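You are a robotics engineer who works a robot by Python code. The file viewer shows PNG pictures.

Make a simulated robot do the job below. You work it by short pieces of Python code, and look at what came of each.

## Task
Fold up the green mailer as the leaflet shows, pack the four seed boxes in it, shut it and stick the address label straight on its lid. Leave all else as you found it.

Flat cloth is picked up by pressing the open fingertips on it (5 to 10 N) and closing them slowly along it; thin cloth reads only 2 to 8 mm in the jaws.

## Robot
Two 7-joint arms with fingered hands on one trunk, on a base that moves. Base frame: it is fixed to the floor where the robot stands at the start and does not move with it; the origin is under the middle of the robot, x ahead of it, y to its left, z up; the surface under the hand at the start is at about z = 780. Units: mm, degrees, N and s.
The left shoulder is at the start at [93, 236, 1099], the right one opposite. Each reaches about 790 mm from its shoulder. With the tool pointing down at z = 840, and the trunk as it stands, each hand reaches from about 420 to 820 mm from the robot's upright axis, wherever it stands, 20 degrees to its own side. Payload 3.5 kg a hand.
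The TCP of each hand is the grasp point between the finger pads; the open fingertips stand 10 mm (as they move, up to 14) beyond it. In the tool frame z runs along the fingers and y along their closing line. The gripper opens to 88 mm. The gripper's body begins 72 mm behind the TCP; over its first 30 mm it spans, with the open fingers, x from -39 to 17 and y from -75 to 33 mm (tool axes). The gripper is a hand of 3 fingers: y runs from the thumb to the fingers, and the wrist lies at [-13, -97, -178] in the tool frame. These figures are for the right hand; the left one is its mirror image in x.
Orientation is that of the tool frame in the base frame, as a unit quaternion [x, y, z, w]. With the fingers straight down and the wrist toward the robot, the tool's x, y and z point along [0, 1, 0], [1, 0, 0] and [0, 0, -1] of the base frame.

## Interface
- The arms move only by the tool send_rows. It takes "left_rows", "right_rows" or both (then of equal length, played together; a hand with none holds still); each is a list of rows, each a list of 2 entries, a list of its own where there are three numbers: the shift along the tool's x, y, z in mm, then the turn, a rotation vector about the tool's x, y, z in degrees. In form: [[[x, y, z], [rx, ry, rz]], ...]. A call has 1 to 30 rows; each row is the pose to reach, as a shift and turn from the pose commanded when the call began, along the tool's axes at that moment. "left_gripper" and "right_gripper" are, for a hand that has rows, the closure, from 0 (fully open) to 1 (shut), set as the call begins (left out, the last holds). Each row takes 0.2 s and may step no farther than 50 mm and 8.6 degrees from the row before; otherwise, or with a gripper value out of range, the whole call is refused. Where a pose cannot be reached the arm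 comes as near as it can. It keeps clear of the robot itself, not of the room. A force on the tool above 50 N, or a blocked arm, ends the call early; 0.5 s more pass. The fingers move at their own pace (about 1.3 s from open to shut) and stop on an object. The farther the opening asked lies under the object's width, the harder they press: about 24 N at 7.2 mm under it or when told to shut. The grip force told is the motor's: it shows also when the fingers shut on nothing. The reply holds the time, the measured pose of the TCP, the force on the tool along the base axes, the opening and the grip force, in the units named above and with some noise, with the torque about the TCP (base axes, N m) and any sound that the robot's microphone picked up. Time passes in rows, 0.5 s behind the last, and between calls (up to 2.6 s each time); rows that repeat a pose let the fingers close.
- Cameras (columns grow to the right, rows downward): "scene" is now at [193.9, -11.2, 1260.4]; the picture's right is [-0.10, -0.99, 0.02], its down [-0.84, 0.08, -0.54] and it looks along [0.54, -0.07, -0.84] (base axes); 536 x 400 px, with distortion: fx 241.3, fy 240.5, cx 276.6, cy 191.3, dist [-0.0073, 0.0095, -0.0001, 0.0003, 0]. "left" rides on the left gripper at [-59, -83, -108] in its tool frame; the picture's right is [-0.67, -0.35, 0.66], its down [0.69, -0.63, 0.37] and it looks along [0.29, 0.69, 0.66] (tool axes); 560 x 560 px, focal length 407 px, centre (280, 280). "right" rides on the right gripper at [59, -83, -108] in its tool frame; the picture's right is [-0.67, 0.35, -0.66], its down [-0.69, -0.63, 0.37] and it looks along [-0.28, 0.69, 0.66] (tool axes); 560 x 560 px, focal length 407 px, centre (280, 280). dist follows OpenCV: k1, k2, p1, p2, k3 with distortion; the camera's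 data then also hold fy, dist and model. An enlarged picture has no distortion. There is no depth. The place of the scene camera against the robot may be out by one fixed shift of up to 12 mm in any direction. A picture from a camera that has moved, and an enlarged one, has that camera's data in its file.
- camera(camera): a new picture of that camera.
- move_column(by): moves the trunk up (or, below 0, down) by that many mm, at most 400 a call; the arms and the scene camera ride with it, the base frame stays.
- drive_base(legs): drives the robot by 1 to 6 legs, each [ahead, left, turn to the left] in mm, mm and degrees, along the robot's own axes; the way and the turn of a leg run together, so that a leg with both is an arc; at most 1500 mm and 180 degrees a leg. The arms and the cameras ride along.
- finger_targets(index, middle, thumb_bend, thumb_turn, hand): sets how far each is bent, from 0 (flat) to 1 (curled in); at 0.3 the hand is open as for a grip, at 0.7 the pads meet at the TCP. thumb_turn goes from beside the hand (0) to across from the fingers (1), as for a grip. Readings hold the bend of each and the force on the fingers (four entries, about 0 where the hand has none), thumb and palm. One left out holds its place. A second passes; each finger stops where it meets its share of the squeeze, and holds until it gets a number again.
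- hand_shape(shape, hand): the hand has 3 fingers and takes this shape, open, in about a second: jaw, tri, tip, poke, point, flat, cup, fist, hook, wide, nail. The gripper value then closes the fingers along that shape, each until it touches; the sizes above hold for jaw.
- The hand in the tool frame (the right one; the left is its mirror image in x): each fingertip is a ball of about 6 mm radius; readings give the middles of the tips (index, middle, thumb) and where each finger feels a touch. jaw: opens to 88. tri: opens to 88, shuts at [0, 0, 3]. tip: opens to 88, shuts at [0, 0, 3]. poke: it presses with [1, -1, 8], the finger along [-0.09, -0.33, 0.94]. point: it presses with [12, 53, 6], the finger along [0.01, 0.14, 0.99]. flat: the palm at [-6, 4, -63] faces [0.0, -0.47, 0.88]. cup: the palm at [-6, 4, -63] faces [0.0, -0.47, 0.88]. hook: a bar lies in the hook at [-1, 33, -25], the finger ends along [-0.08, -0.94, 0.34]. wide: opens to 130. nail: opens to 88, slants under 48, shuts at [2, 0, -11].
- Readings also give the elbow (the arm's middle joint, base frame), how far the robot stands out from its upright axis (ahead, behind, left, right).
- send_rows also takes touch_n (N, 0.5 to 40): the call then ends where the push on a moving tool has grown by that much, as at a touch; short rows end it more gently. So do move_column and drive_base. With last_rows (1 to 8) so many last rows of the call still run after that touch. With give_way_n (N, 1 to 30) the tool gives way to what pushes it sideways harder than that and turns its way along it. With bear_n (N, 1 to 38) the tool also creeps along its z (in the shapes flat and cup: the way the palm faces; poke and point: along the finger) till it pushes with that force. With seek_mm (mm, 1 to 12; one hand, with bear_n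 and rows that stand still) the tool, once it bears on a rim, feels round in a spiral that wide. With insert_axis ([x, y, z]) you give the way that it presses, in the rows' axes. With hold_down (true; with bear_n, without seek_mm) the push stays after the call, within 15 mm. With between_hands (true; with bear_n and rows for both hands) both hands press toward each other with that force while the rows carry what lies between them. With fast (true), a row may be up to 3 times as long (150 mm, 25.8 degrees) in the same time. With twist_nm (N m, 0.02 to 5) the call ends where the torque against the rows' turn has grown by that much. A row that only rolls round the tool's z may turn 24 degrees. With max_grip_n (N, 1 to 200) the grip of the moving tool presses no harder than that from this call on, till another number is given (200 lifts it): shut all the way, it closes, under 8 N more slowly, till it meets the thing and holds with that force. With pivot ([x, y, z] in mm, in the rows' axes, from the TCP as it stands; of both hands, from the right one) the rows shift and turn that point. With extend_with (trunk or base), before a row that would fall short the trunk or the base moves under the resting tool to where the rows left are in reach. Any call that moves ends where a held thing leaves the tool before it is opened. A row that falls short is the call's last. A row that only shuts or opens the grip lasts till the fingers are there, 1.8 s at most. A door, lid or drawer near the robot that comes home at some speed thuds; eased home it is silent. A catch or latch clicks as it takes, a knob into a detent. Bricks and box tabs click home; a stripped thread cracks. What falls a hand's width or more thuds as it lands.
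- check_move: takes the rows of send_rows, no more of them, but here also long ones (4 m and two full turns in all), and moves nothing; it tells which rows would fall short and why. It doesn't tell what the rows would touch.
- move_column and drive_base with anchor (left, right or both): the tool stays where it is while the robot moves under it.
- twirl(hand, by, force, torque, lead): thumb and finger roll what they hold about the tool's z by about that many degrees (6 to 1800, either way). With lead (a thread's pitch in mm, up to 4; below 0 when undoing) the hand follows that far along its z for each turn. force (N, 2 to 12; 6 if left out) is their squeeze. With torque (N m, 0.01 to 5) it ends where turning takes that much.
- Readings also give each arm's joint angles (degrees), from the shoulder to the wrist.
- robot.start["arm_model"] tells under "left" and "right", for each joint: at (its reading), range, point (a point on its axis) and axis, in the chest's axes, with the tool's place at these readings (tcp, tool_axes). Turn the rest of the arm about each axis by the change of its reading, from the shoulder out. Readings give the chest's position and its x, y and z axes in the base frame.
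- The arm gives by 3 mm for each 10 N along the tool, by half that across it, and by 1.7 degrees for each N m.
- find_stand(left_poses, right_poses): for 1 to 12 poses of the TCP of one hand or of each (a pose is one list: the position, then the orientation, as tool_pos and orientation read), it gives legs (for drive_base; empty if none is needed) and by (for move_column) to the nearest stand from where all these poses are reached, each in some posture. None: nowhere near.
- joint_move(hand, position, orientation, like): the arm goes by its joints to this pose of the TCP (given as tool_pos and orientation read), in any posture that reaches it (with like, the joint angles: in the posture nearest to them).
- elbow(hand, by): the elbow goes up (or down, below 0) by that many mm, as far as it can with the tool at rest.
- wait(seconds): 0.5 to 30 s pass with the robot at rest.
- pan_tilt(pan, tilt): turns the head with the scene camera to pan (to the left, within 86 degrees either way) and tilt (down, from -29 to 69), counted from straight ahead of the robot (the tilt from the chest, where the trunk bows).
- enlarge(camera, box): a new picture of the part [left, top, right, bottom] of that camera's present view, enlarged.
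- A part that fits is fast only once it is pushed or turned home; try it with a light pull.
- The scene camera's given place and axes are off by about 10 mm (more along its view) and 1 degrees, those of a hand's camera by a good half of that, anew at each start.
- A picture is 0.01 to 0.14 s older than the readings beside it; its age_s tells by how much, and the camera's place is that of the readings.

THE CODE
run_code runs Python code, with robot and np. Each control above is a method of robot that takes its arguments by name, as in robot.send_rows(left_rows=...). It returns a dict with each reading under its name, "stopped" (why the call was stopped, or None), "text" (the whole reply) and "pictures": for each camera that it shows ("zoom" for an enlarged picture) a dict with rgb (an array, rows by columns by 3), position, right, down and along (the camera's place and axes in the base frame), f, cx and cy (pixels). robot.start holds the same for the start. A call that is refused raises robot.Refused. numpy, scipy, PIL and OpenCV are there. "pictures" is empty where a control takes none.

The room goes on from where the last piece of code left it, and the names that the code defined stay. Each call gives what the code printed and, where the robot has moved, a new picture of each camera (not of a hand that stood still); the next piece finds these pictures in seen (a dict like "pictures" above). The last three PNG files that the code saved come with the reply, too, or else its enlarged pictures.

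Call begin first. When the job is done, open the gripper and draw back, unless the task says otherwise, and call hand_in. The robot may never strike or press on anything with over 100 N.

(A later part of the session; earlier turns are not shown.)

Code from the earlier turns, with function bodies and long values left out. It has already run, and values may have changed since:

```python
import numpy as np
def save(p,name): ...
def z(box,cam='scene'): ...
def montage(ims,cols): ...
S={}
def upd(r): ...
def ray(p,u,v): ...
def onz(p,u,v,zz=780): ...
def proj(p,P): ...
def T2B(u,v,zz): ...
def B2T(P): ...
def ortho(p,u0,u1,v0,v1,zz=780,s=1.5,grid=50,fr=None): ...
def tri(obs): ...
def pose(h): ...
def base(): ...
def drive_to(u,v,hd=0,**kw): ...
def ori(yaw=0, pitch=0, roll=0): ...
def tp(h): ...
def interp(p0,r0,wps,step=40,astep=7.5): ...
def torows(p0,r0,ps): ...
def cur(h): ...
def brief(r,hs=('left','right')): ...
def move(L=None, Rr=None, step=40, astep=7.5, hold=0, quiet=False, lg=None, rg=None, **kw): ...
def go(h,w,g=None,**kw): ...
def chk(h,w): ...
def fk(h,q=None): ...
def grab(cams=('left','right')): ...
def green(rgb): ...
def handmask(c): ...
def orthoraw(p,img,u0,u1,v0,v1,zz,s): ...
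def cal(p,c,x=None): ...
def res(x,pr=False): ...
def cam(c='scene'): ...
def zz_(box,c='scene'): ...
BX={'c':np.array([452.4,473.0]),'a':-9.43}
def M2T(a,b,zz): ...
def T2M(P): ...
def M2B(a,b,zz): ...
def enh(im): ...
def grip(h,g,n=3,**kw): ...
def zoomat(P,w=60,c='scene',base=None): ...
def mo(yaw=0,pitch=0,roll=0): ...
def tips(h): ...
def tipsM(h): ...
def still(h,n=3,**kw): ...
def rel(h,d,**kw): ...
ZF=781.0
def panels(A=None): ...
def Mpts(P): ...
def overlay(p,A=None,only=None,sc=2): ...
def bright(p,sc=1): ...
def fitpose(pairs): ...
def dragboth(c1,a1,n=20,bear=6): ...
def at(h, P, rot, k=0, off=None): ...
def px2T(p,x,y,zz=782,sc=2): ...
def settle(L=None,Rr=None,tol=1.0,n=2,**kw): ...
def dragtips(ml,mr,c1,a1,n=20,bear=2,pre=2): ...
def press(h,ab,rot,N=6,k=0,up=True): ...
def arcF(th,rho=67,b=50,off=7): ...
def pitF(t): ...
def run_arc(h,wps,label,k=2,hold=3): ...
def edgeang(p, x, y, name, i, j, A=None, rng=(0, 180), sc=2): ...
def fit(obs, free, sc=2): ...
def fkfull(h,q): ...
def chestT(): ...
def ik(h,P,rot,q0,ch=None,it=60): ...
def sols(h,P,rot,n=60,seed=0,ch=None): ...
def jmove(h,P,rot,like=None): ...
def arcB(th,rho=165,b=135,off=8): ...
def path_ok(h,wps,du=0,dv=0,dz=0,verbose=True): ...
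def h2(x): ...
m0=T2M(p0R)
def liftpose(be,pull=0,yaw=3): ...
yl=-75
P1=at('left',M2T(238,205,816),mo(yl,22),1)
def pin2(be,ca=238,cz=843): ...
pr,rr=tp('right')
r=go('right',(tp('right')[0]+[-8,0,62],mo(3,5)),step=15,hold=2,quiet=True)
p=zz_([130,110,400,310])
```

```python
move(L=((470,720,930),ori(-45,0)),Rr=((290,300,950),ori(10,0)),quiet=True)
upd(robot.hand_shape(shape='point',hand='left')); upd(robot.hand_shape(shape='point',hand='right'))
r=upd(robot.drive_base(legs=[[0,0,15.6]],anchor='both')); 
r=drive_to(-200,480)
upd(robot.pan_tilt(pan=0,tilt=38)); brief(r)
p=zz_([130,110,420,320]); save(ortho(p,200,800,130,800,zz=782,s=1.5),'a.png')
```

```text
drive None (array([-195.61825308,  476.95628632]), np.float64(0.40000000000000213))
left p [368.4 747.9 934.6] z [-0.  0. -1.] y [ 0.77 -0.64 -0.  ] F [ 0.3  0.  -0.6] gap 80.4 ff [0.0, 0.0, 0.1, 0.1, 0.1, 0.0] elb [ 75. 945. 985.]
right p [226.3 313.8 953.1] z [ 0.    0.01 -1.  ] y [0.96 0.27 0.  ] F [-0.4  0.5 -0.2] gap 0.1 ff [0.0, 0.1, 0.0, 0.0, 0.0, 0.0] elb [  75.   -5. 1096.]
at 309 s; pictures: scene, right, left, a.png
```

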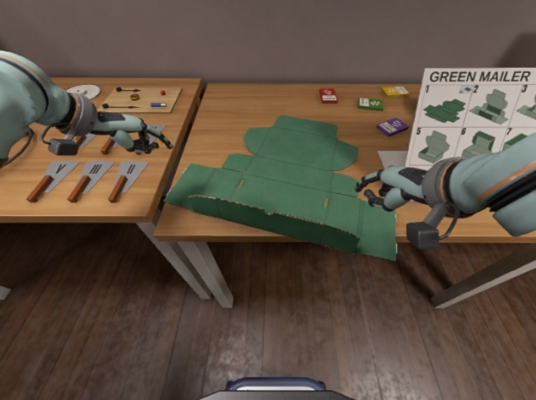

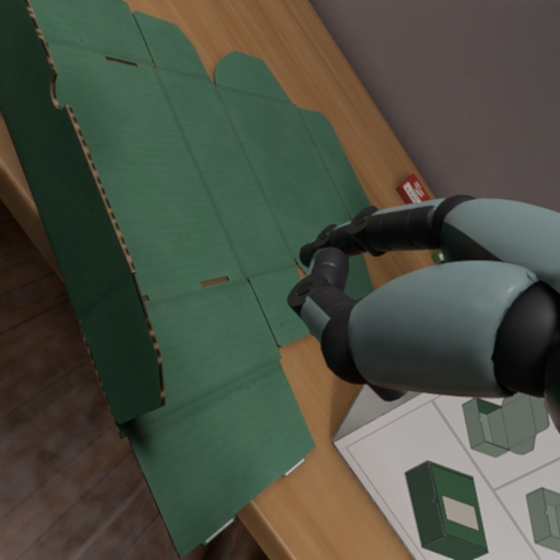

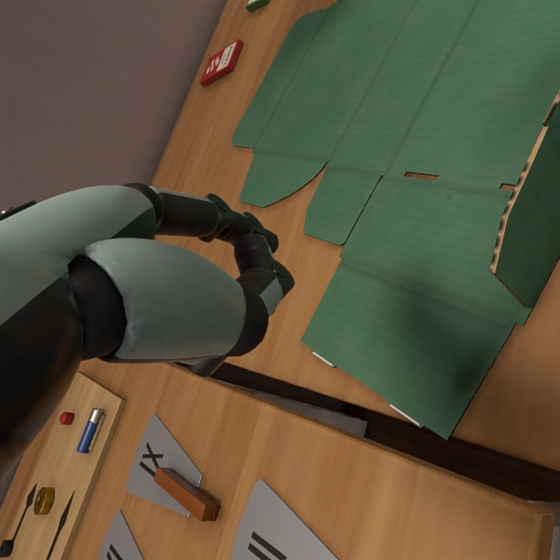

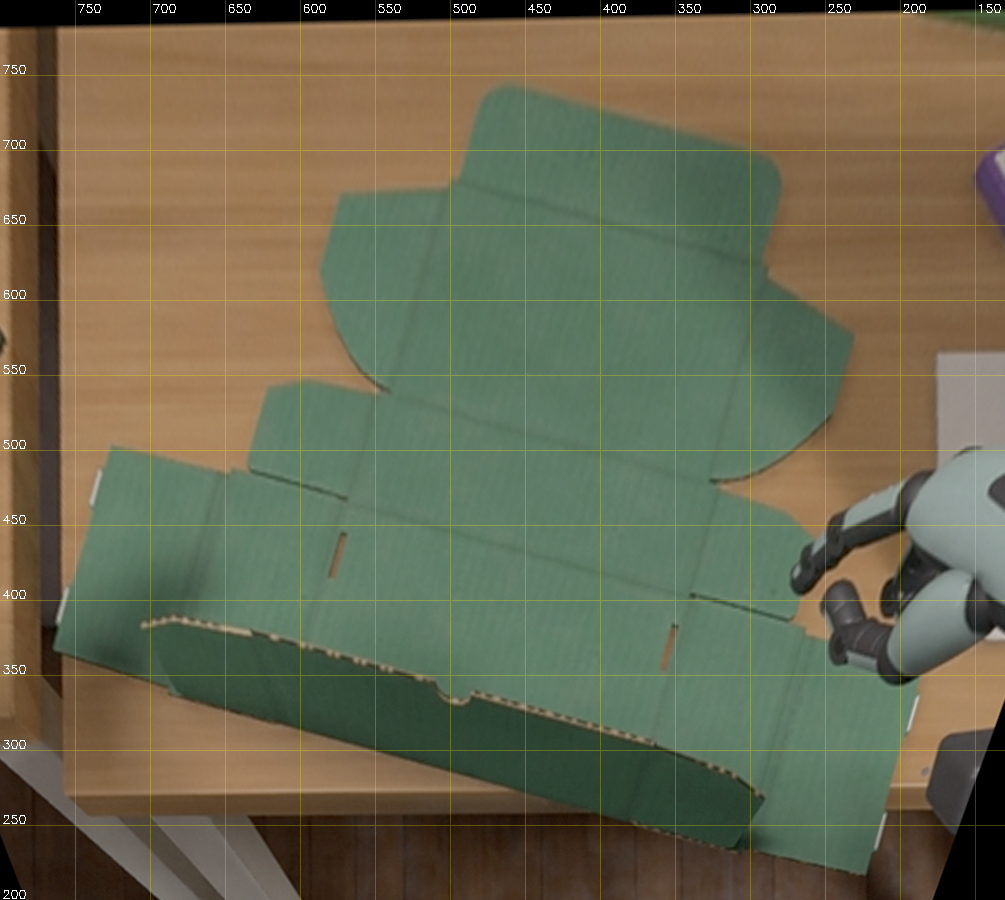

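```python
fitpose([((71.5,281.5),(503,726)),((-71.5,281.5),(366,764.7)),((-71.5,-281.5),(217,223)),((273,177.5),(671,573))])
def notch_down(ml=(89,199),mr=(89,-199),yl=-20,yr=10):
    Lp=at('left',M2T(*ml,794),ori(yl,0)); Rp=at('right',M2T(*mr,794),ori(yr,0))
    move(L=[(Lp[0]+[0,0,130],Lp[1]),(Lp[0]+[0,0,30],Lp[1]),Lp],Rr=[(Rp[0]+[0,0,130],Rp[1]),(Rp[0]+[0,0,30],Rp[1]),Rp],quiet=True,step=30); settle(Lp,Rp)
    for h in('left','right'):
        p_,rr=tp(h); upd(robot.send_rows(**{h+'_rows':torows(p_,rr,interp(p_,rr,[(p_+[0,0,-14],rr)],1.5))},touch_n=2))
    print(tipsM('left')[0],tipsM('right')[0])
# keep the hands behind the standing front wall: thumbs point outward
print(M2T(89,199,0),M2T(89,-199,0))
notch_down(yl=-35,yr=25)
```

```text
box {'c': array([360.22235877, 474.41331666]), 'a': -15.393384669977857} res 1.0
[498.85309358 642.64981497   0.        ] [393.20606241 258.9276436    0.        ]
[ 88.7 199.8 785.7] [  90.4 -199.6  784.9]
at 319 s; pictures: scene, right, left
```

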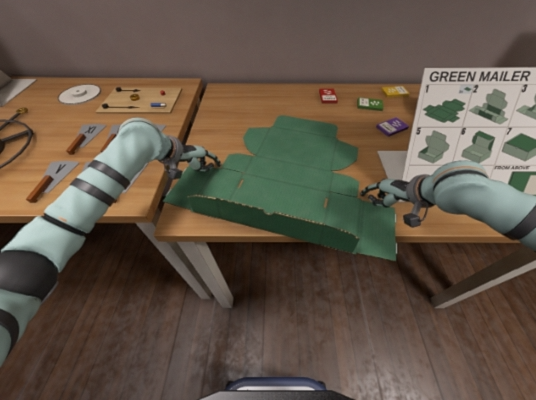

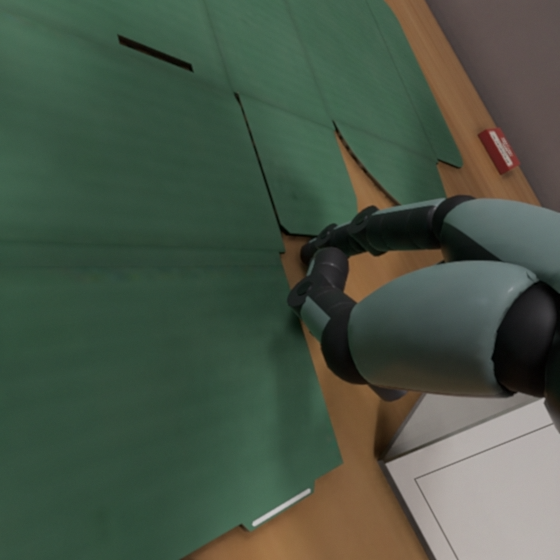

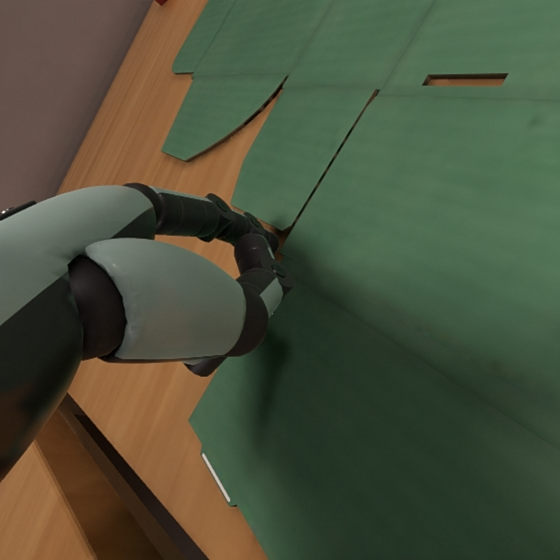

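```python
r=dragtips((83,195.5),(83,-195),(322,481),0,n=24); print(tipsM('left')[0],tipsM('right')[0])
pl,rl=tp('left'); pr,rr=tp('right')
r=move(L=[(pl+[3,3,15],rl),(pl+[0,30,110],rl)],Rr=[(pr+[3,-3,15],rr),(pr+[-10,-10,130],rr)],quiet=True)
p=zz_([130,110,420,320]); save(overlay(p),'a.png')
```

```text
left p [369.1 715.8 784.1] z [ 0.01 -0.   -1.  ] y [ 0.82 -0.57  0.01] F [0.7 0.4 3.3] gap 80.4 ff [4.8, 0.0, 0.0, 0.0, 0.0, 0.1] elb [ 44. 921. 909.]
right p [362.3 252.5 785. ] z [ 0. -0. -1.] y [0.91 0.42 0.  ] F [-0.6 -1.6  0.7] gap 0.1 ff [3.0, 0.1, 0.0, 0.0, 0.1, 0.1] elb [ 65.   8. 980.]
   left_touch : [[-14.8, 54.0, 2.2], None, None]
   right_touch : [[13.3, 55.2, 2.9], None, None]
   left joints allow a turn about the tool's z of : [250.0, -170.0]
   right joints allow a turn about the tool's z of : [80.0, -260.0]
[ 83.5 195.3 784.1] [  83.1 -195.8  785.3]
at 326 s; pictures: scene, right, left, a.png
```

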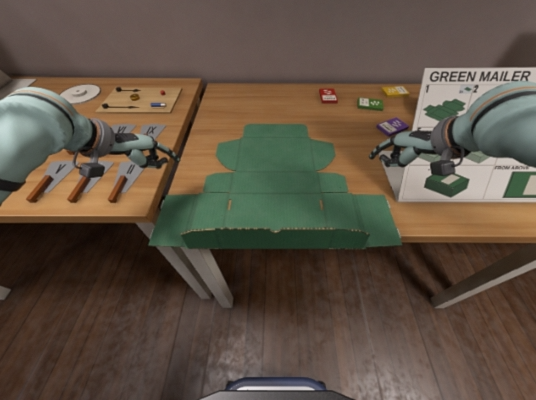

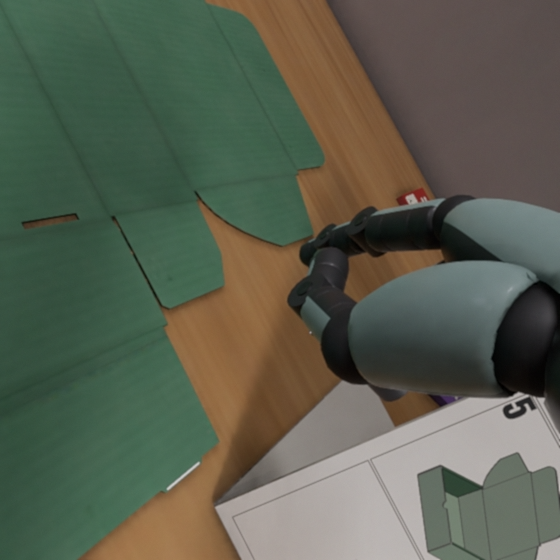

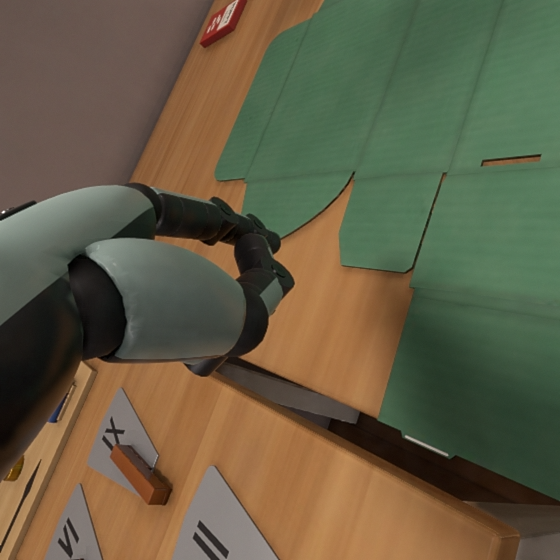

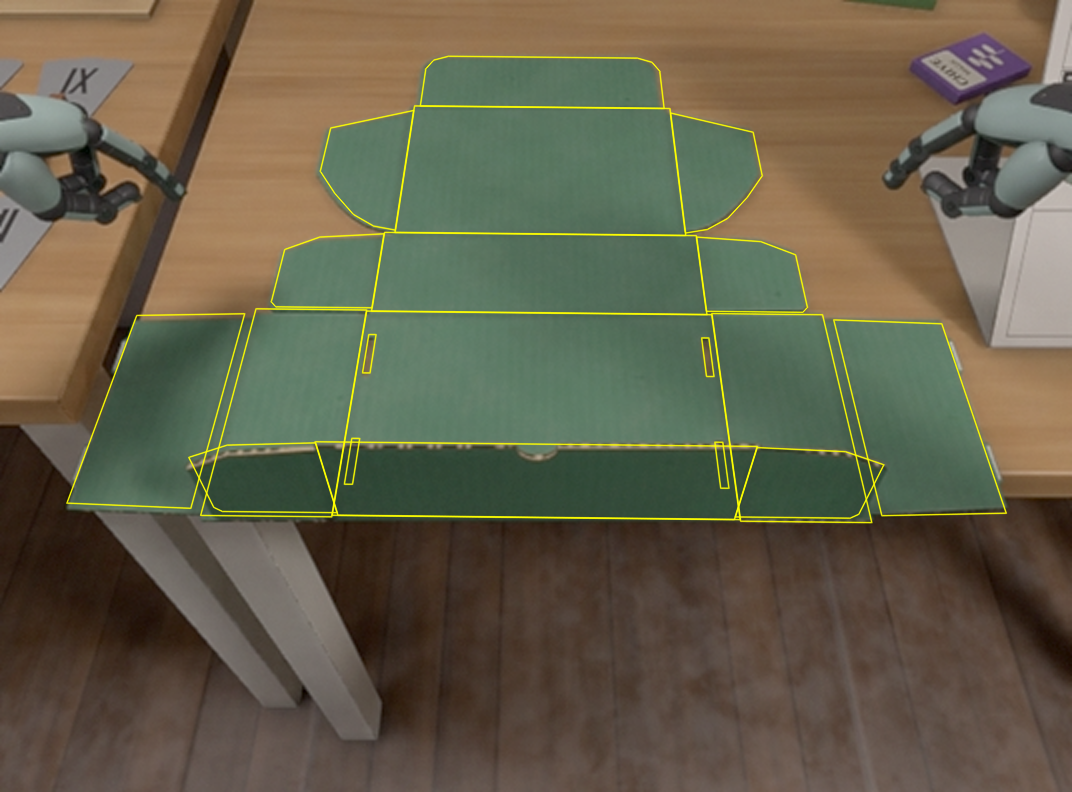

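```python
BX['c']=np.array([320.5,481.]); BX['a']=0.3
upd(robot.hand_shape(shape='jaw',hand='left')); upd(robot.hand_shape(shape='jaw',hand='right'))
rl=mo(-85,0)
path_ok('left',[(M2T(130,80,792),rl)])
def swing(th,hgt=55,b=-30):
    t=np.radians(th); return (M2T(77.5-154*np.cos(t)+hgt*np.sin(t),b,ZF+154*np.sin(t)+hgt*np.cos(t)),mo(0,-2-th*0.8))
path_ok('right',[swing(t) for t in (0,20,40,55)])
r=move(L=(M2T(130,80,880),rl),Rr=[(M2T(-74,-30,930),mo(0,-2)),(M2T(-74,-30,880),mo(0,-2))],lg=1.0,rg=0.6,hold=3,max_grip_n=24)
def pressjaw(h,ab,rot,N=16,z0=803):
    P=(M2T(*ab,z0),rot); go(h,P,quiet=True); settle(**{'L' if h=='left' else 'Rr':P})
    p,rr=tp(h); r=upd(robot.send_rows(**{h+'_rows':torows(p,rr,interp(p,rr,[(p+[0,0,-18],rr)],2))},touch_n=3))
    r=upd(robot.send_rows(**{h+'_rows':[[[0,0,0],[0,0,0]]]*6},bear_n=N,hold_down=True)); print('press',h,T2M(tp(h)[0]).round(1),S[h+'_mean force'])
pressjaw('left',(128,80),rl,N=20)
P=swing(0); go('right',P,step=20,quiet=True); settle(Rr=P)
r=grip('right',1.0,6,max_grip_n=15); brief(r)
```

```text
True [ 75.  22. -30.  42. 106. -92. -39.] margin 40.0 elb [179. 743. 973.]
True [  77.   37.  -68.  124.   82. -126.  138.] margin 20.0 elb [175. 152. 992.]
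True [  85.   38.  -60.  110.  105. -122.  125.] margin 34.0 elb [ 188.  158. 1037.]
True [  92.   34.  -58.   84.  124. -125.  110.] margin 39.0 elb [ 200.  190. 1069.]
True [  99.   25.  -60.   54.  137. -134.   99.] margin 27.0 elb [ 206.  247. 1089.]
left p [452.1 562.7 882.6] z [-0.   -0.01 -1.  ] y [ 0.09 -1.    0.01] F [ 0.3 -0.2 -0.5] gap 11.8 ff [0.0, 0.0, 0.0, 0.0, 0.0, 0.0] elb [ 188.  764. 1007.]
right p [245.1 455.4 877. ] z [-0.03 -0.   -1.  ] y [ 1.    0.   -0.03] F [-0.2  0.3 -0.1] gap 35.1 ff [0.0, 0.1, 0.0, 0.1, 0.0, 0.0] elb [ 193.  160. 1066.]
   left_mean force : [-0.19, -0.13, -0.12]
   right_mean force : [0.22, 0.11, 0.18]
   left joints allow a turn about the tool's z of : [20.0, -170.0]
   right joints allow a turn about the tool's z of : [20.0, -170.0]
press left [127.1  80.1 791.5] [-1.12, 2.81, 16.46]
left p [447.2 561.8 791.5] z [ 0.01 -0.   -1.  ] y [ 0.09 -1.    0.  ] F [-3.1  0.7 18.2] gap 0.0 ff [0.0, 0.1, 0.0, 0.0, 0.1, 0.1] elb [177. 749. 964.]
right p [243.9 451.3 835.8] z [-0.03 -0.   -1.  ] y [ 1.    0.01 -0.03] F [ 0.8 -0.3 -0.5] gap 1.9 ff [5.8, 7.5, 0.0, 0.0, 12.2, 0.1] elb [ 186.  153. 1031.]
   left_mean force : [-2.51, 2.92, 18.8]
   left_still pressing with : 20
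   right_mean force : [0.71, -0.01, 0.02]
   right_touch : [[4.7, 1.6, 1.7], [-10.3, 1.7, 4.4], [0.1, -0.9, 1.0]]
   right joints allow a turn about the tool's z of : [20.0, -180.0]
at 341 s; pictures: scene, right, left
```

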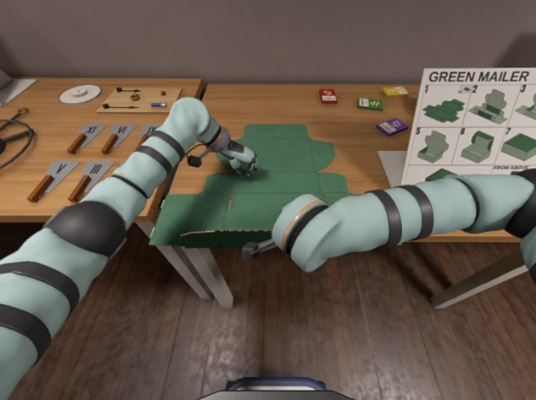

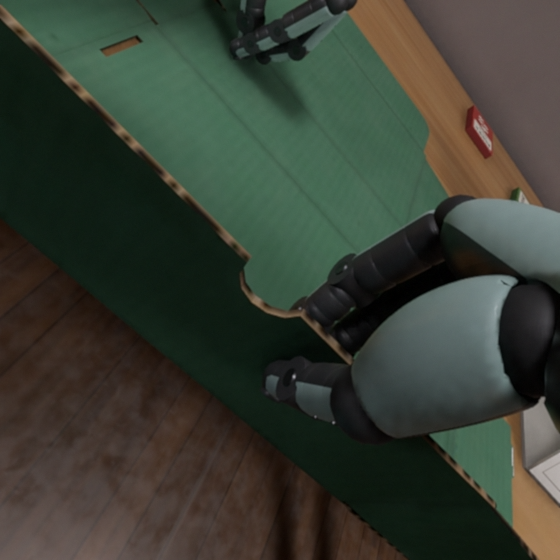

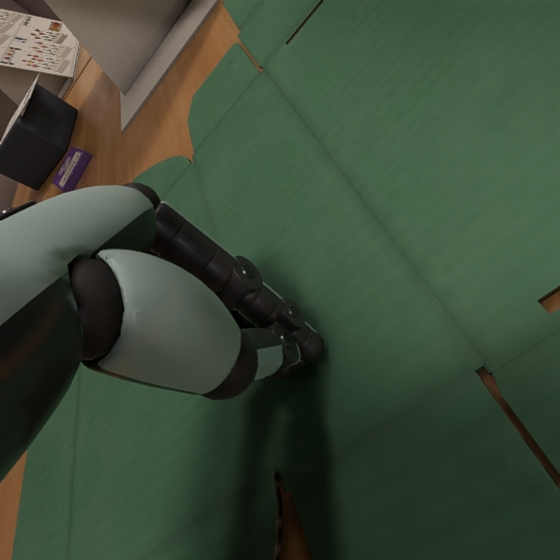

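```python
r=upd(robot.elbow(hand='left',by=130)); print(fk('left')[3:7].round().tolist())
r=still('left',5,bear_n=20,hold_down=True)
for ths in ([2,5,10,15],[20,25,30,35]):
    r=go('right',[swing(t) for t in ths],hold=3,quiet=True); print(ths[-1],B2T(S['right_mean force']).round(1),S['right_finger forces'],S['left_mean force'])
p=zz_([130,110,420,320]); save(bright(p,2),'a.png')
```

```text
[[193.0, 769.0, 1054.0], [284.0, 750.0, 1031.0], [446.0, 660.0, 973.0], [450.0, 627.0, 929.0]]
left p [447.5 561.5 791.5] z [ 0.01 -0.   -1.  ] y [ 0.09 -1.    0.  ] F [-4.9  0.7 19.2] gap 0.0 ff [0.1, 0.1, 0.1, 0.0, 0.0, 0.0] elb [ 196.  768. 1053.]
   left_mean force : [-4.1, 2.85, 19.52]
   left_still pressing with : 20
   right_mean force : [0.64, -1.07, 0.28]
   right_touch : [[5.0, 1.3, 1.8], [-6.4, 1.9, 4.4], [0.1, -1.6, 1.6]]
   left joints allow a turn about the tool's z of : [10.0, -50.0]
15 [ 0.4 -0.4 -2.3] [5.2, 8.2, 0.1, 0.0, 12.5, 0.1] [-4.02, 2.36, 20.45]
35 [-1.1 -0.7 -1.6] [5.7, 8.7, 0.1, 0.0, 13.6, 0.1] [-3.17, 1.42, 19.65]
at 347 s; pictures: scene, right, a.png
```

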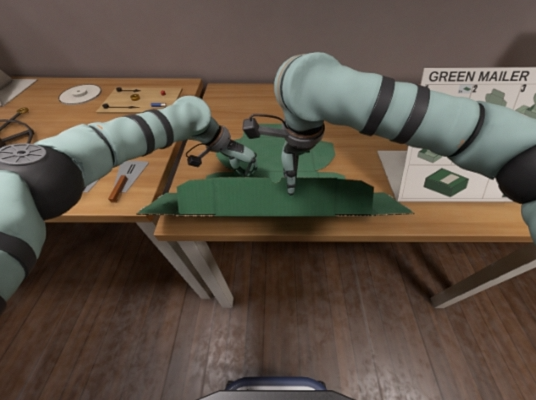

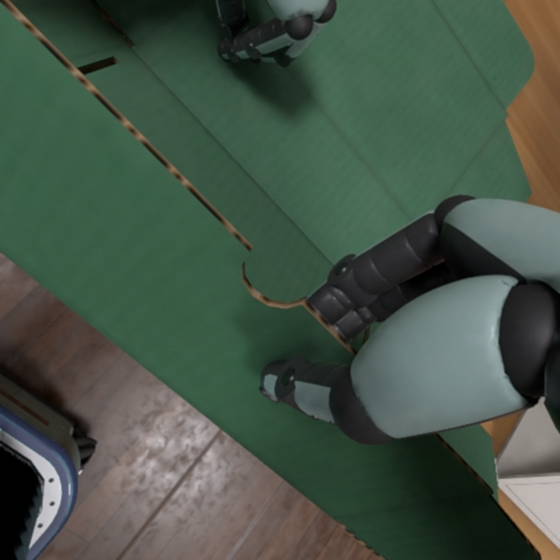

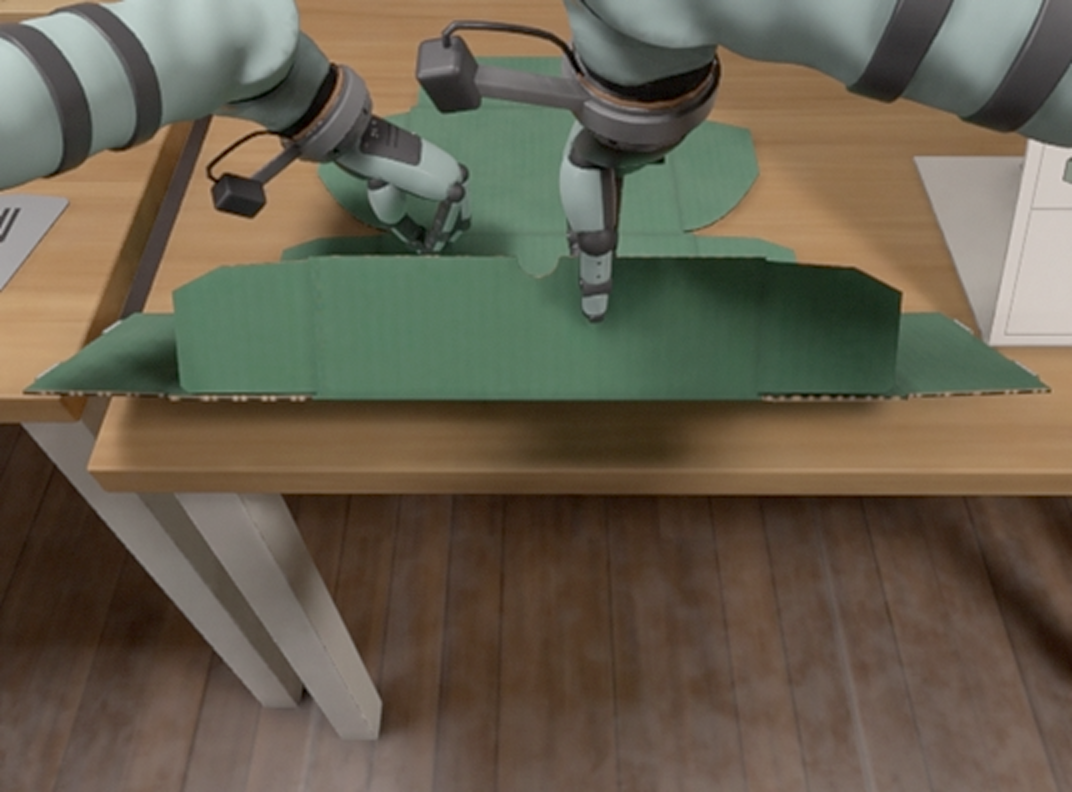

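```python
for ths in ([40,45],[50,54]):
    r=go('right',[swing(t) for t in ths],hold=3,quiet=True); print(ths[-1],B2T(S['right_mean force']).round(1),S['right_finger forces'],S['left_mean force'],[k for k in r if 'reach' in k])
p=zz_([130,80,420,290]); save(bright(p,2),'a.png')
for ths in ([48,42,36,30],[25],[20]):
    r=go('right',[swing(t) for t in ths],hold=3,quiet=True); print(ths[-1],B2T(S['right_mean force']).round(1))
pl,rl=tp('left')
r=go('left',[(pl+[0,0,20],rl),(pl+[20,60,170],rl)],quiet=True,step=30)
r=go('right',[swing(t) for t in (15,10,5,2,0)],hold=3); 
p=zz_([130,80,420,290]); save(overlay(p,{'F':95,'B':22}),'b.png')
```

```text
45 [-0.8 -0.  -2.4] [5.1, 7.5, 0.0, 0.0, 11.6, 0.0] [-1.87, 0.67, 20.03] []
54 [-1.2 -2.1 -1.7] [4.9, 7.8, 0.0, 0.0, 12.2, 0.1] [-1.48, 0.4, 19.69] []
30 [ 0.2 -1.7 -0.7]
25 [ 0.7 -0.2 -0.6]
20 [ 0.8  1.9 -0.5]
right p [242.9 451.5 836.4] z [-0.04 -0.   -1.  ] y [ 1.    0.01 -0.04] F [ 0.5 -0.2 -0.5] gap 1.3 ff [5.7, 7.4, 0.0, 0.1, 13.0, 0.0] elb [ 187.  153. 1035.]
   left_mean force : [-0.12, -0.01, 0.21]
   right_mean force : [-0.1, 0.07, 0.01]
   right_touch : [[4.5, 1.7, 2.2], [-9.2, 1.0, 3.5], [-1.1, -1.9, 2.0]]
   right joints allow a turn about the tool's z of : [20.0, -180.0]
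at 357 s; pictures: scene, right, left, a.png, b.png
```

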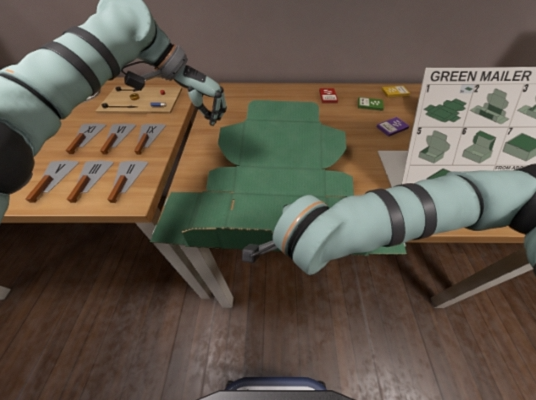

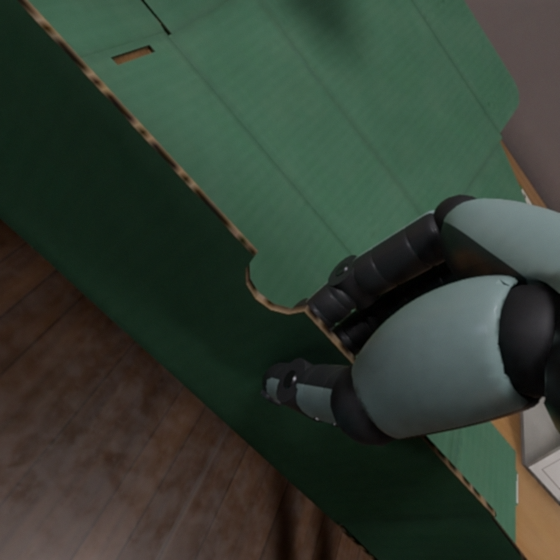

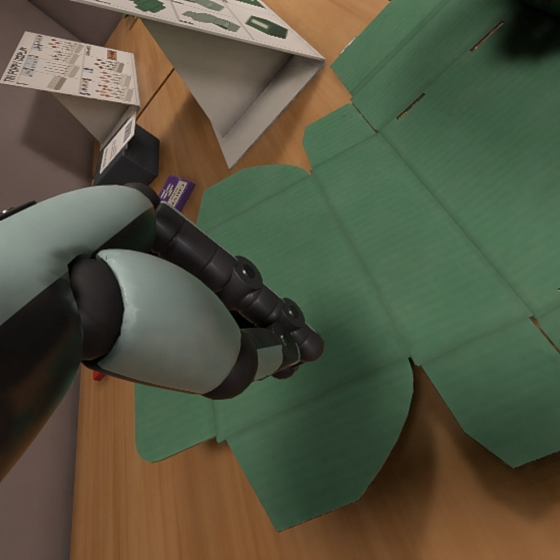

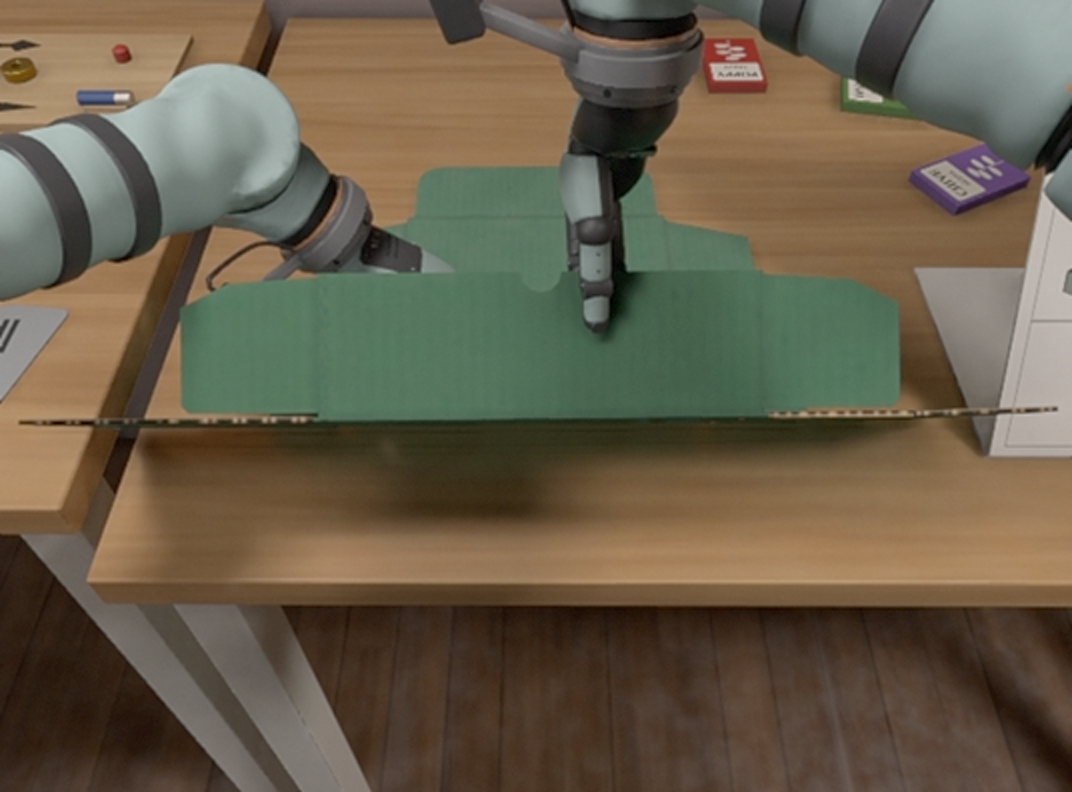

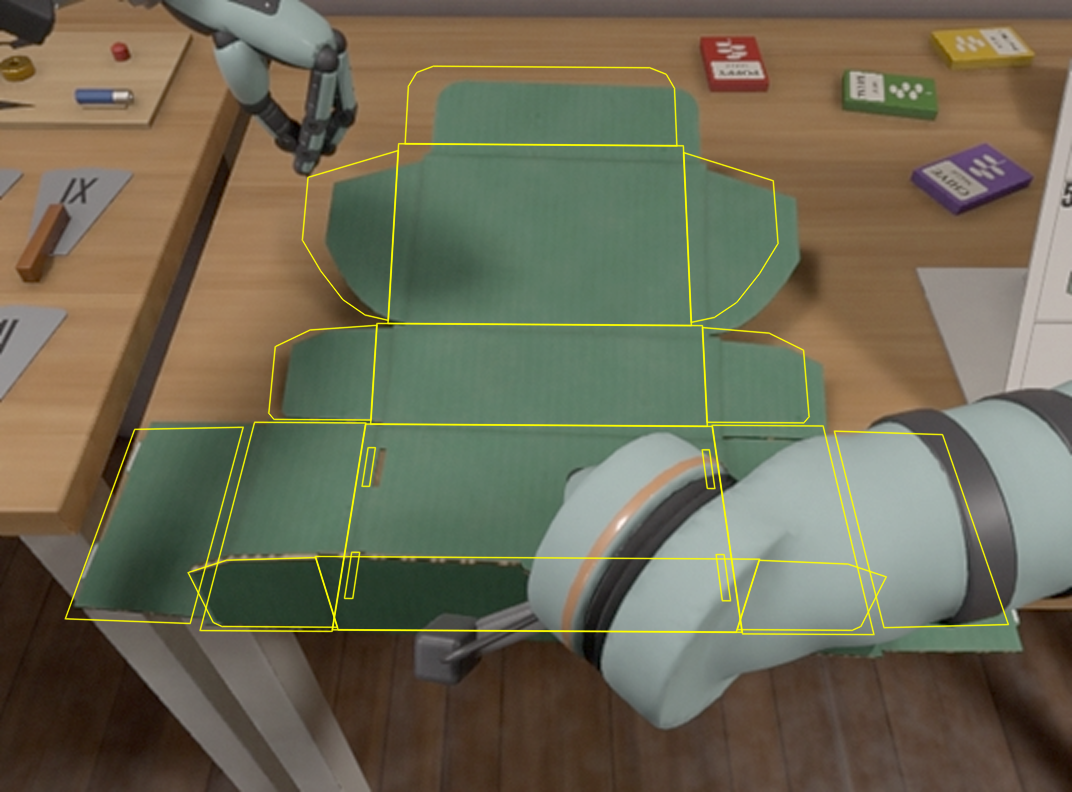

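```python
pr,rr=tp('right')
r=go('right',(pr+[4,3,0],mo(3,-2)),step=2,astep=1,quiet=True)
r=grip('right',0.65,6)
r=go('right',[(tp('right')[0]+[0,0,70],mo(0,0)),(M2T(5,-30,900),mo(62,0))],g=0.65,quiet=True); grip('right',1.0,5,max_grip_n=24)
go('right',(M2T(5,-30,830),mo(62,0)),quiet=True)
pressjaw('right',(5,-30),mo(62,0),N=20)
for i in range(2): r=upd(robot.finger_targets(hand='left',index=0.09,middle=0.06,thumb_bend=1,thumb_turn=0))
print(S['left_fingertips'])
p=zz_([130,80,420,290]); save(overlay(p,{'F':95,'B':18}),'b.png')
```

```text
right p [325.9 449.5 903.3] z [-0.  0. -1.] y [0.46 0.89 0.  ] F [ 0.4 -0.5  0.3] gap 0.0 ff [0.0, 0.1, 0.1, 0.1, 0.1, 0.0] elb [ 162.  106. 1023.]
STOPPED stopped in row 1 (right hand): the held thing left the tool; the commanded pose is now the measured one
   right joints allow a turn about the tool's z of : [140.0, -90.0]
   stopped in row 1 (right hand) : the held thing left the tool; the commanded pose is now the measured one
press right [  8.  -26.3 786.6] [4.2, -0.34, 16.06]
[[-6.9, 65.7, -6.8], [9.2, 81.5, -10.1], [-33.1, 35.2, -44.3]]
at 375 s; pictures: scene, right, left, b.png
```

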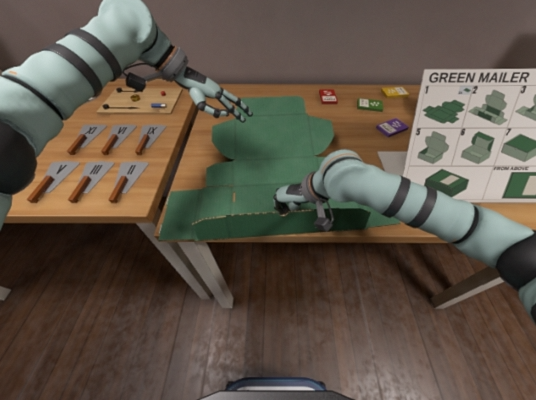

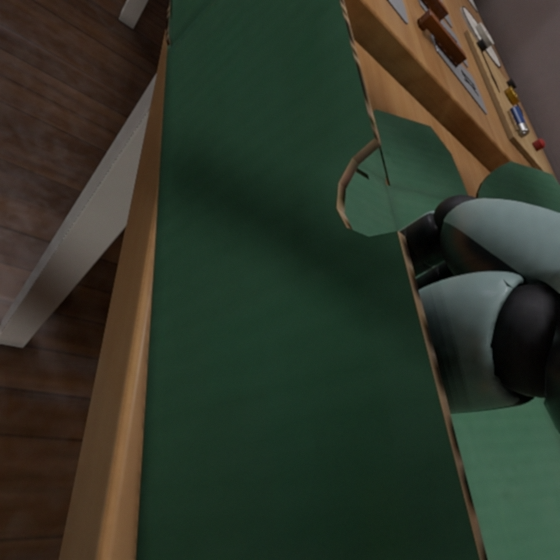

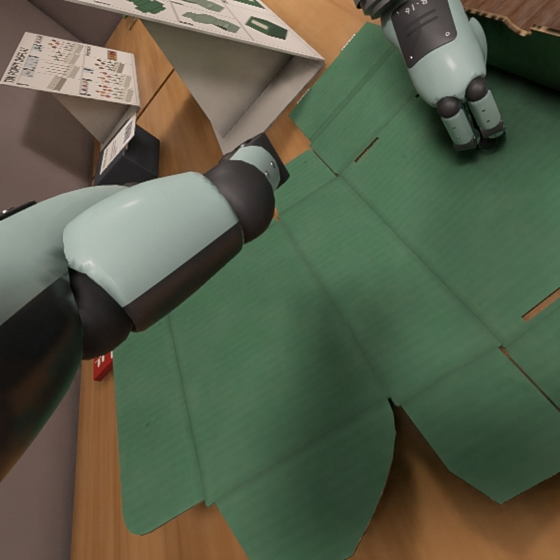

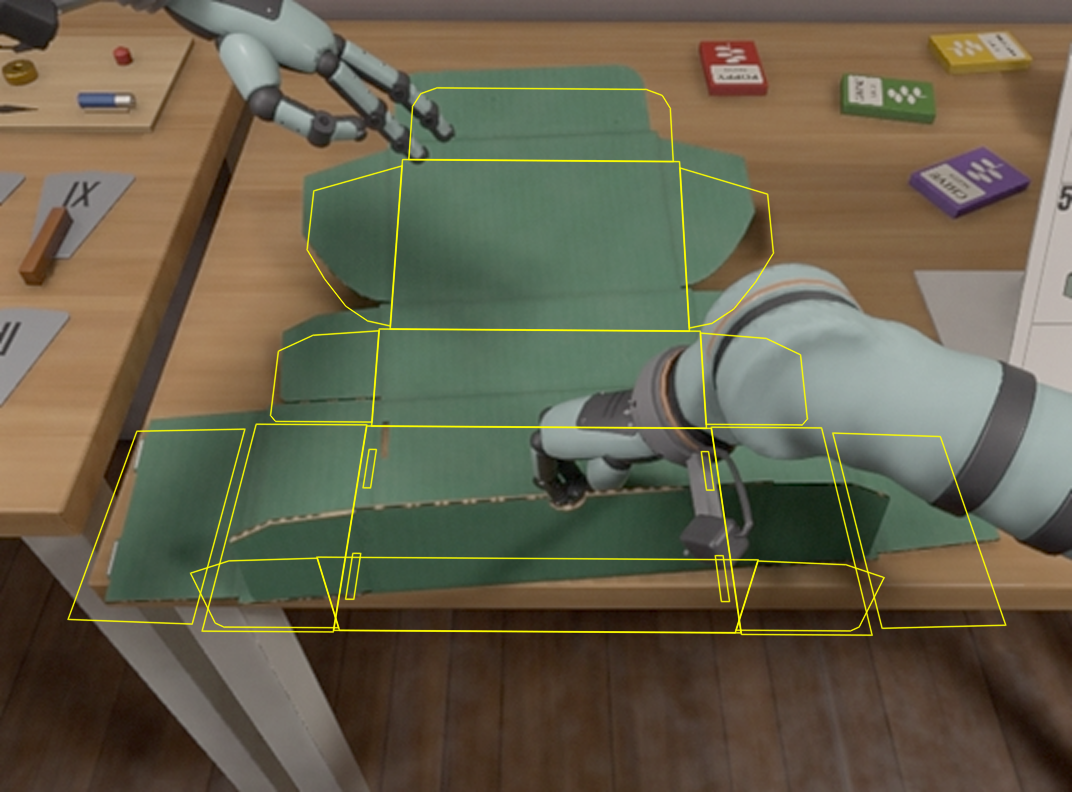

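```python
ANG={'F':100,'B':18}; pl_=cam('left')
fit([(p,'Il',1,107,600),(p,'Il',2,151,420),(p,'Ir',1,998,540),(p,'Wl',5,304,176),(p,'Wr',5,744,156),(p,'F',2,353,511),(pl_,'Wl',0,390,398,1),(pl_,'L',2,208,506,1)],['u','v','a','F','B','L'])
print(T2M(tp('right')[0]),M2T(71.5,-284,0))
save(overlay(p),'a.png')
```

```text
{'u': np.float64(356.6), 'v': np.float64(470.8), 'a': np.float64(5.2), 'F': np.float64(97.2), 'B': np.float64(14.3), 'L': np.float64(5.1)} res [-1.9  0.4 -1.3 -1.   0.5 -1.1 -0.4  0.3 -1.4  0.5  1.   0.1 -0.6  0.2
 -0.1 -1.3]
[-29.39049813 -13.54969758 786.6       ] [453.74076203 194.56491752   0.        ]
at 375 s; pictures: a.png
```

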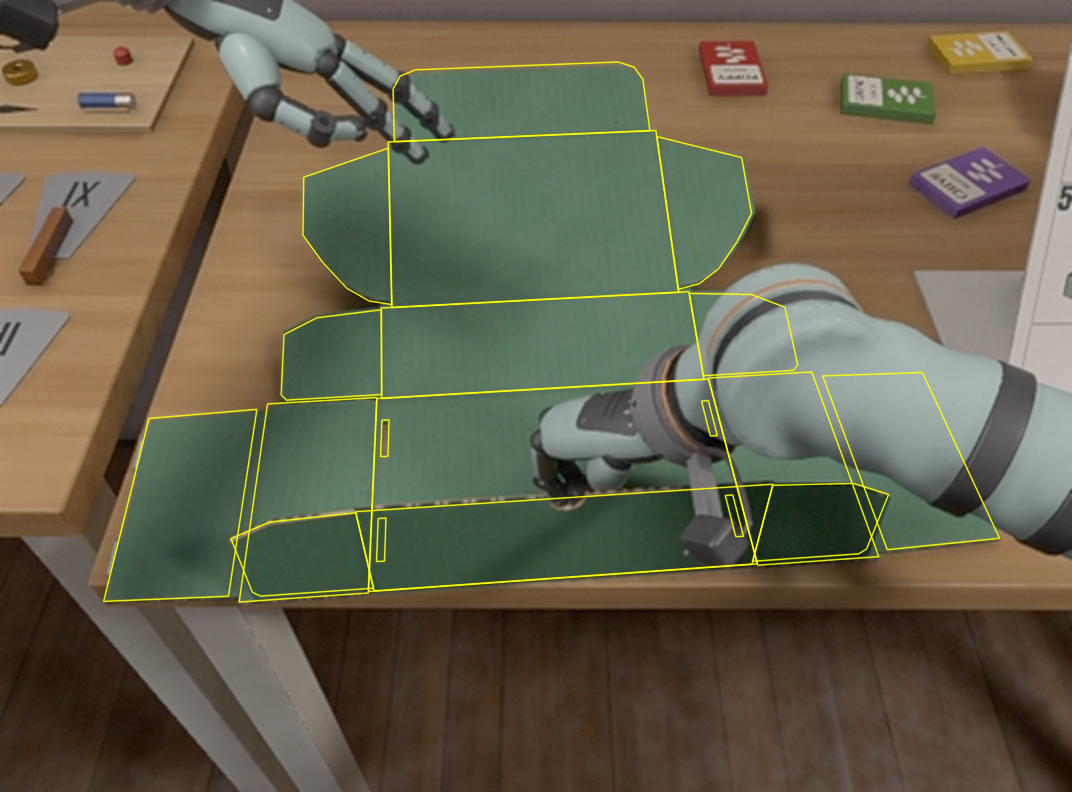

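```python
go('left',at('left',M2T(200,225,930),mo(-80,10),1),quiet=True)
r=upd(robot.drive_base(legs=[[60,10,-13]],anchor='right')); print(base(),r['stopped'])
r=still('right',5,bear_n=20,hold_down=True)
upd(robot.pan_tilt(pan=10,tilt=36))
def arcB(th,rho=165,b=140,off=8):
    t=np.radians(th); return M2T(77.5+rho*np.cos(t)+off*np.sin(t),b,ZF+rho*np.sin(t)-off*np.cos(t))
def oB(th): return mo(np.interp(th,[15,50,140],[-78,-90,-90]),np.interp(th,[15,30,100,140],[20,30,25,10]))
wl=[at('left',M2T(237,205,810),oB(15),1)]+[at('left',arcB(t),oB(t),1) for t in (15,30,50,70,90,110,135)]
path_ok('left',wl); chk('left',wl)
for i in range(1): r=upd(robot.finger_targets(hand='left',index=0.07,middle=0.06,thumb_bend=1,thumb_turn=0))
print(S['left_fingertips'])
```

```text
(array([-139.0747054 ,  479.58824664]), np.float64(-13.100000000000001)) None
right p [328.5 454.8 785.3] z [-0.  0. -1.] y [0.47 0.88 0.  ] F [ 7.2  2.8 19.6] gap 0.0 ff [19.8, 4.5, 0.0, 0.1, 0.0, 0.1] elb [148. 117. 945.]
   left_mean force : [-0.06, -0.17, -0.26]
   right_mean force : [7.86, 0.57, 20.06]
   right_still pressing with : 20
   right_touch : [[5.5, -0.9, 1.2], [-5.4, -6.4, -0.1], None]
   right joints allow a turn about the tool's z of : [110.0, -240.0]
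True [ 54.  57. -31.  34. 153. -89. -68.] margin 11.0 elb [238. 854. 975.]
True [ 54.  56. -34.  46. 147. -77. -63.] margin 17.0 elb [237. 852. 970.]
True [ 54.  55. -29.  42. 158. -88. -67.] margin 6.0 elb [239. 846. 967.]
True [ 53.  62. -29.  53. 161. -93. -59.] margin 3.0 elb [228. 874. 987.]
True [ 42.  72. -25.  76. 161. -82. -55.] margin 3.0 elb [ 187.  922. 1006.]
True [ 30.  82. -18.  93. 161. -71. -56.] margin 3.0 elb [ 144.  957. 1033.]
True [ 14.  92. -10. 108. 160. -60. -59.] margin 4.0 elb [ 108.  978. 1076.]
True [-16. 104.  11. 122. 156. -45. -63.] margin 8.0 elb [  84.  978. 1139.]
every row is in reach
left fingertips at the last pose, as now bent (base frame): [[492.0, 468.0, 902.0], [506.0, 454.0, 903.0], [478.0, 515.0, 928.0]]
[[-9.5, 74.1, -12.8], [9.2, 81.5, -10.1], [-33.7, 36.9, -45.4]]
at 382 s; pictures: scene, left
```

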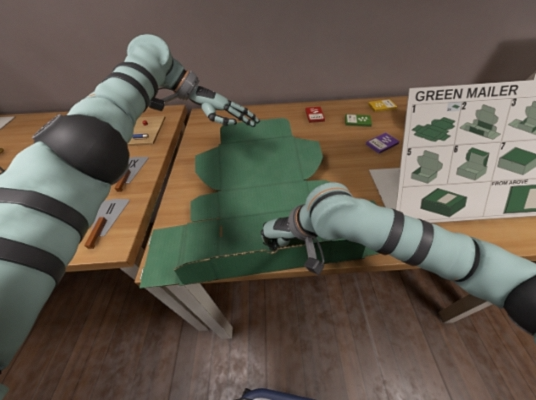

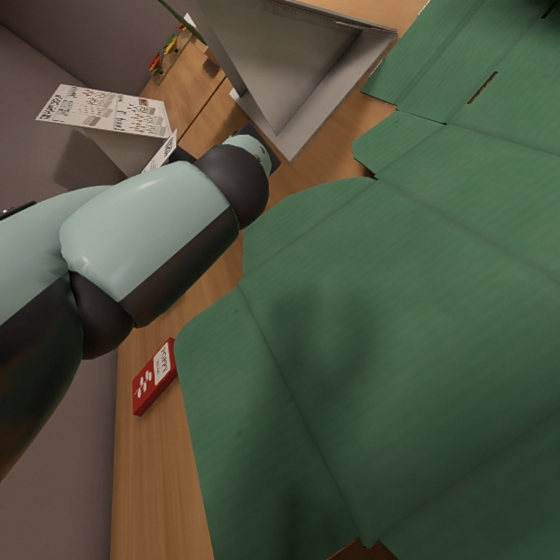

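```python
r=still('right',5,bear_n=15,hold_down=True)
P1=at('left',M2T(237,205,812),oB(15),1)
r=go('left',[at('left',M2T(225,215,900),oB(15),1),P1],step=20,quiet=True); settle(L=P1); print(tipsM('left'))
p=zz_([130,80,420,290]); save(overlay(p),'a.png')
r=run_arc('left',[at('left',M2T(237,b_,812),oB(15),1) for b_ in (190,175,160,145)],'in',1)
r=run_arc('left',[at('left',arcB(t,165,142),oB(t),1) for t in (15,18,22,26,30)],30,1)
r=run_arc('left',[at('left',arcB(t,162,138),oB(t),1) for t in (35,40,45,50)],50,1)
p=zz_([130,60,420,270]); save(overlay(p,{'F':97,'B':47,'L':7}),'b.png')
```

```text
right p [328.4 454.5 785.9] z [-0.  0. -1.] y [0.47 0.88 0.  ] F [ 4.1  1.5 15. ] gap 0.0 ff [16.5, 3.0, 0.0, 0.1, 0.0, 0.0] elb [148. 117. 945.]
   left_mean force : [-0.15, -0.17, -0.07]
   right_mean force : [5.7, 0.05, 16.04]
   right_still pressing with : 15
   right_touch : [[6.1, 0.2, 1.0], [-5.9, -2.5, -1.0], None]
   right joints allow a turn about the tool's z of : [110.0, -240.0]
[[215.1 208.9 811.2]
 [235.  204.9 811.1]
 [182.  249.4 828.8]]
in [235.7 143.6 815.5] [-0.11  0.15 -0.42] [0.2, 0.0, 0.1, 0.0, 0.0, 0.0] None
30 [225.  141.7 852.3] [ 0.04  0.36 -1.12] [1.1, 0.0, 0.0, 0.0, 0.0, 0.0] [[-13.5, 60.9, -46.9], None, None]
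50 [189.6 137.5 898.8] [ 1.01  0.58 -1.15] [1.9, 0.1, 0.0, 0.1, 0.1, 0.2] [[-14.9, 74.0, -33.9], None, None]
at 395 s; pictures: scene, left, a.png, b.png
```

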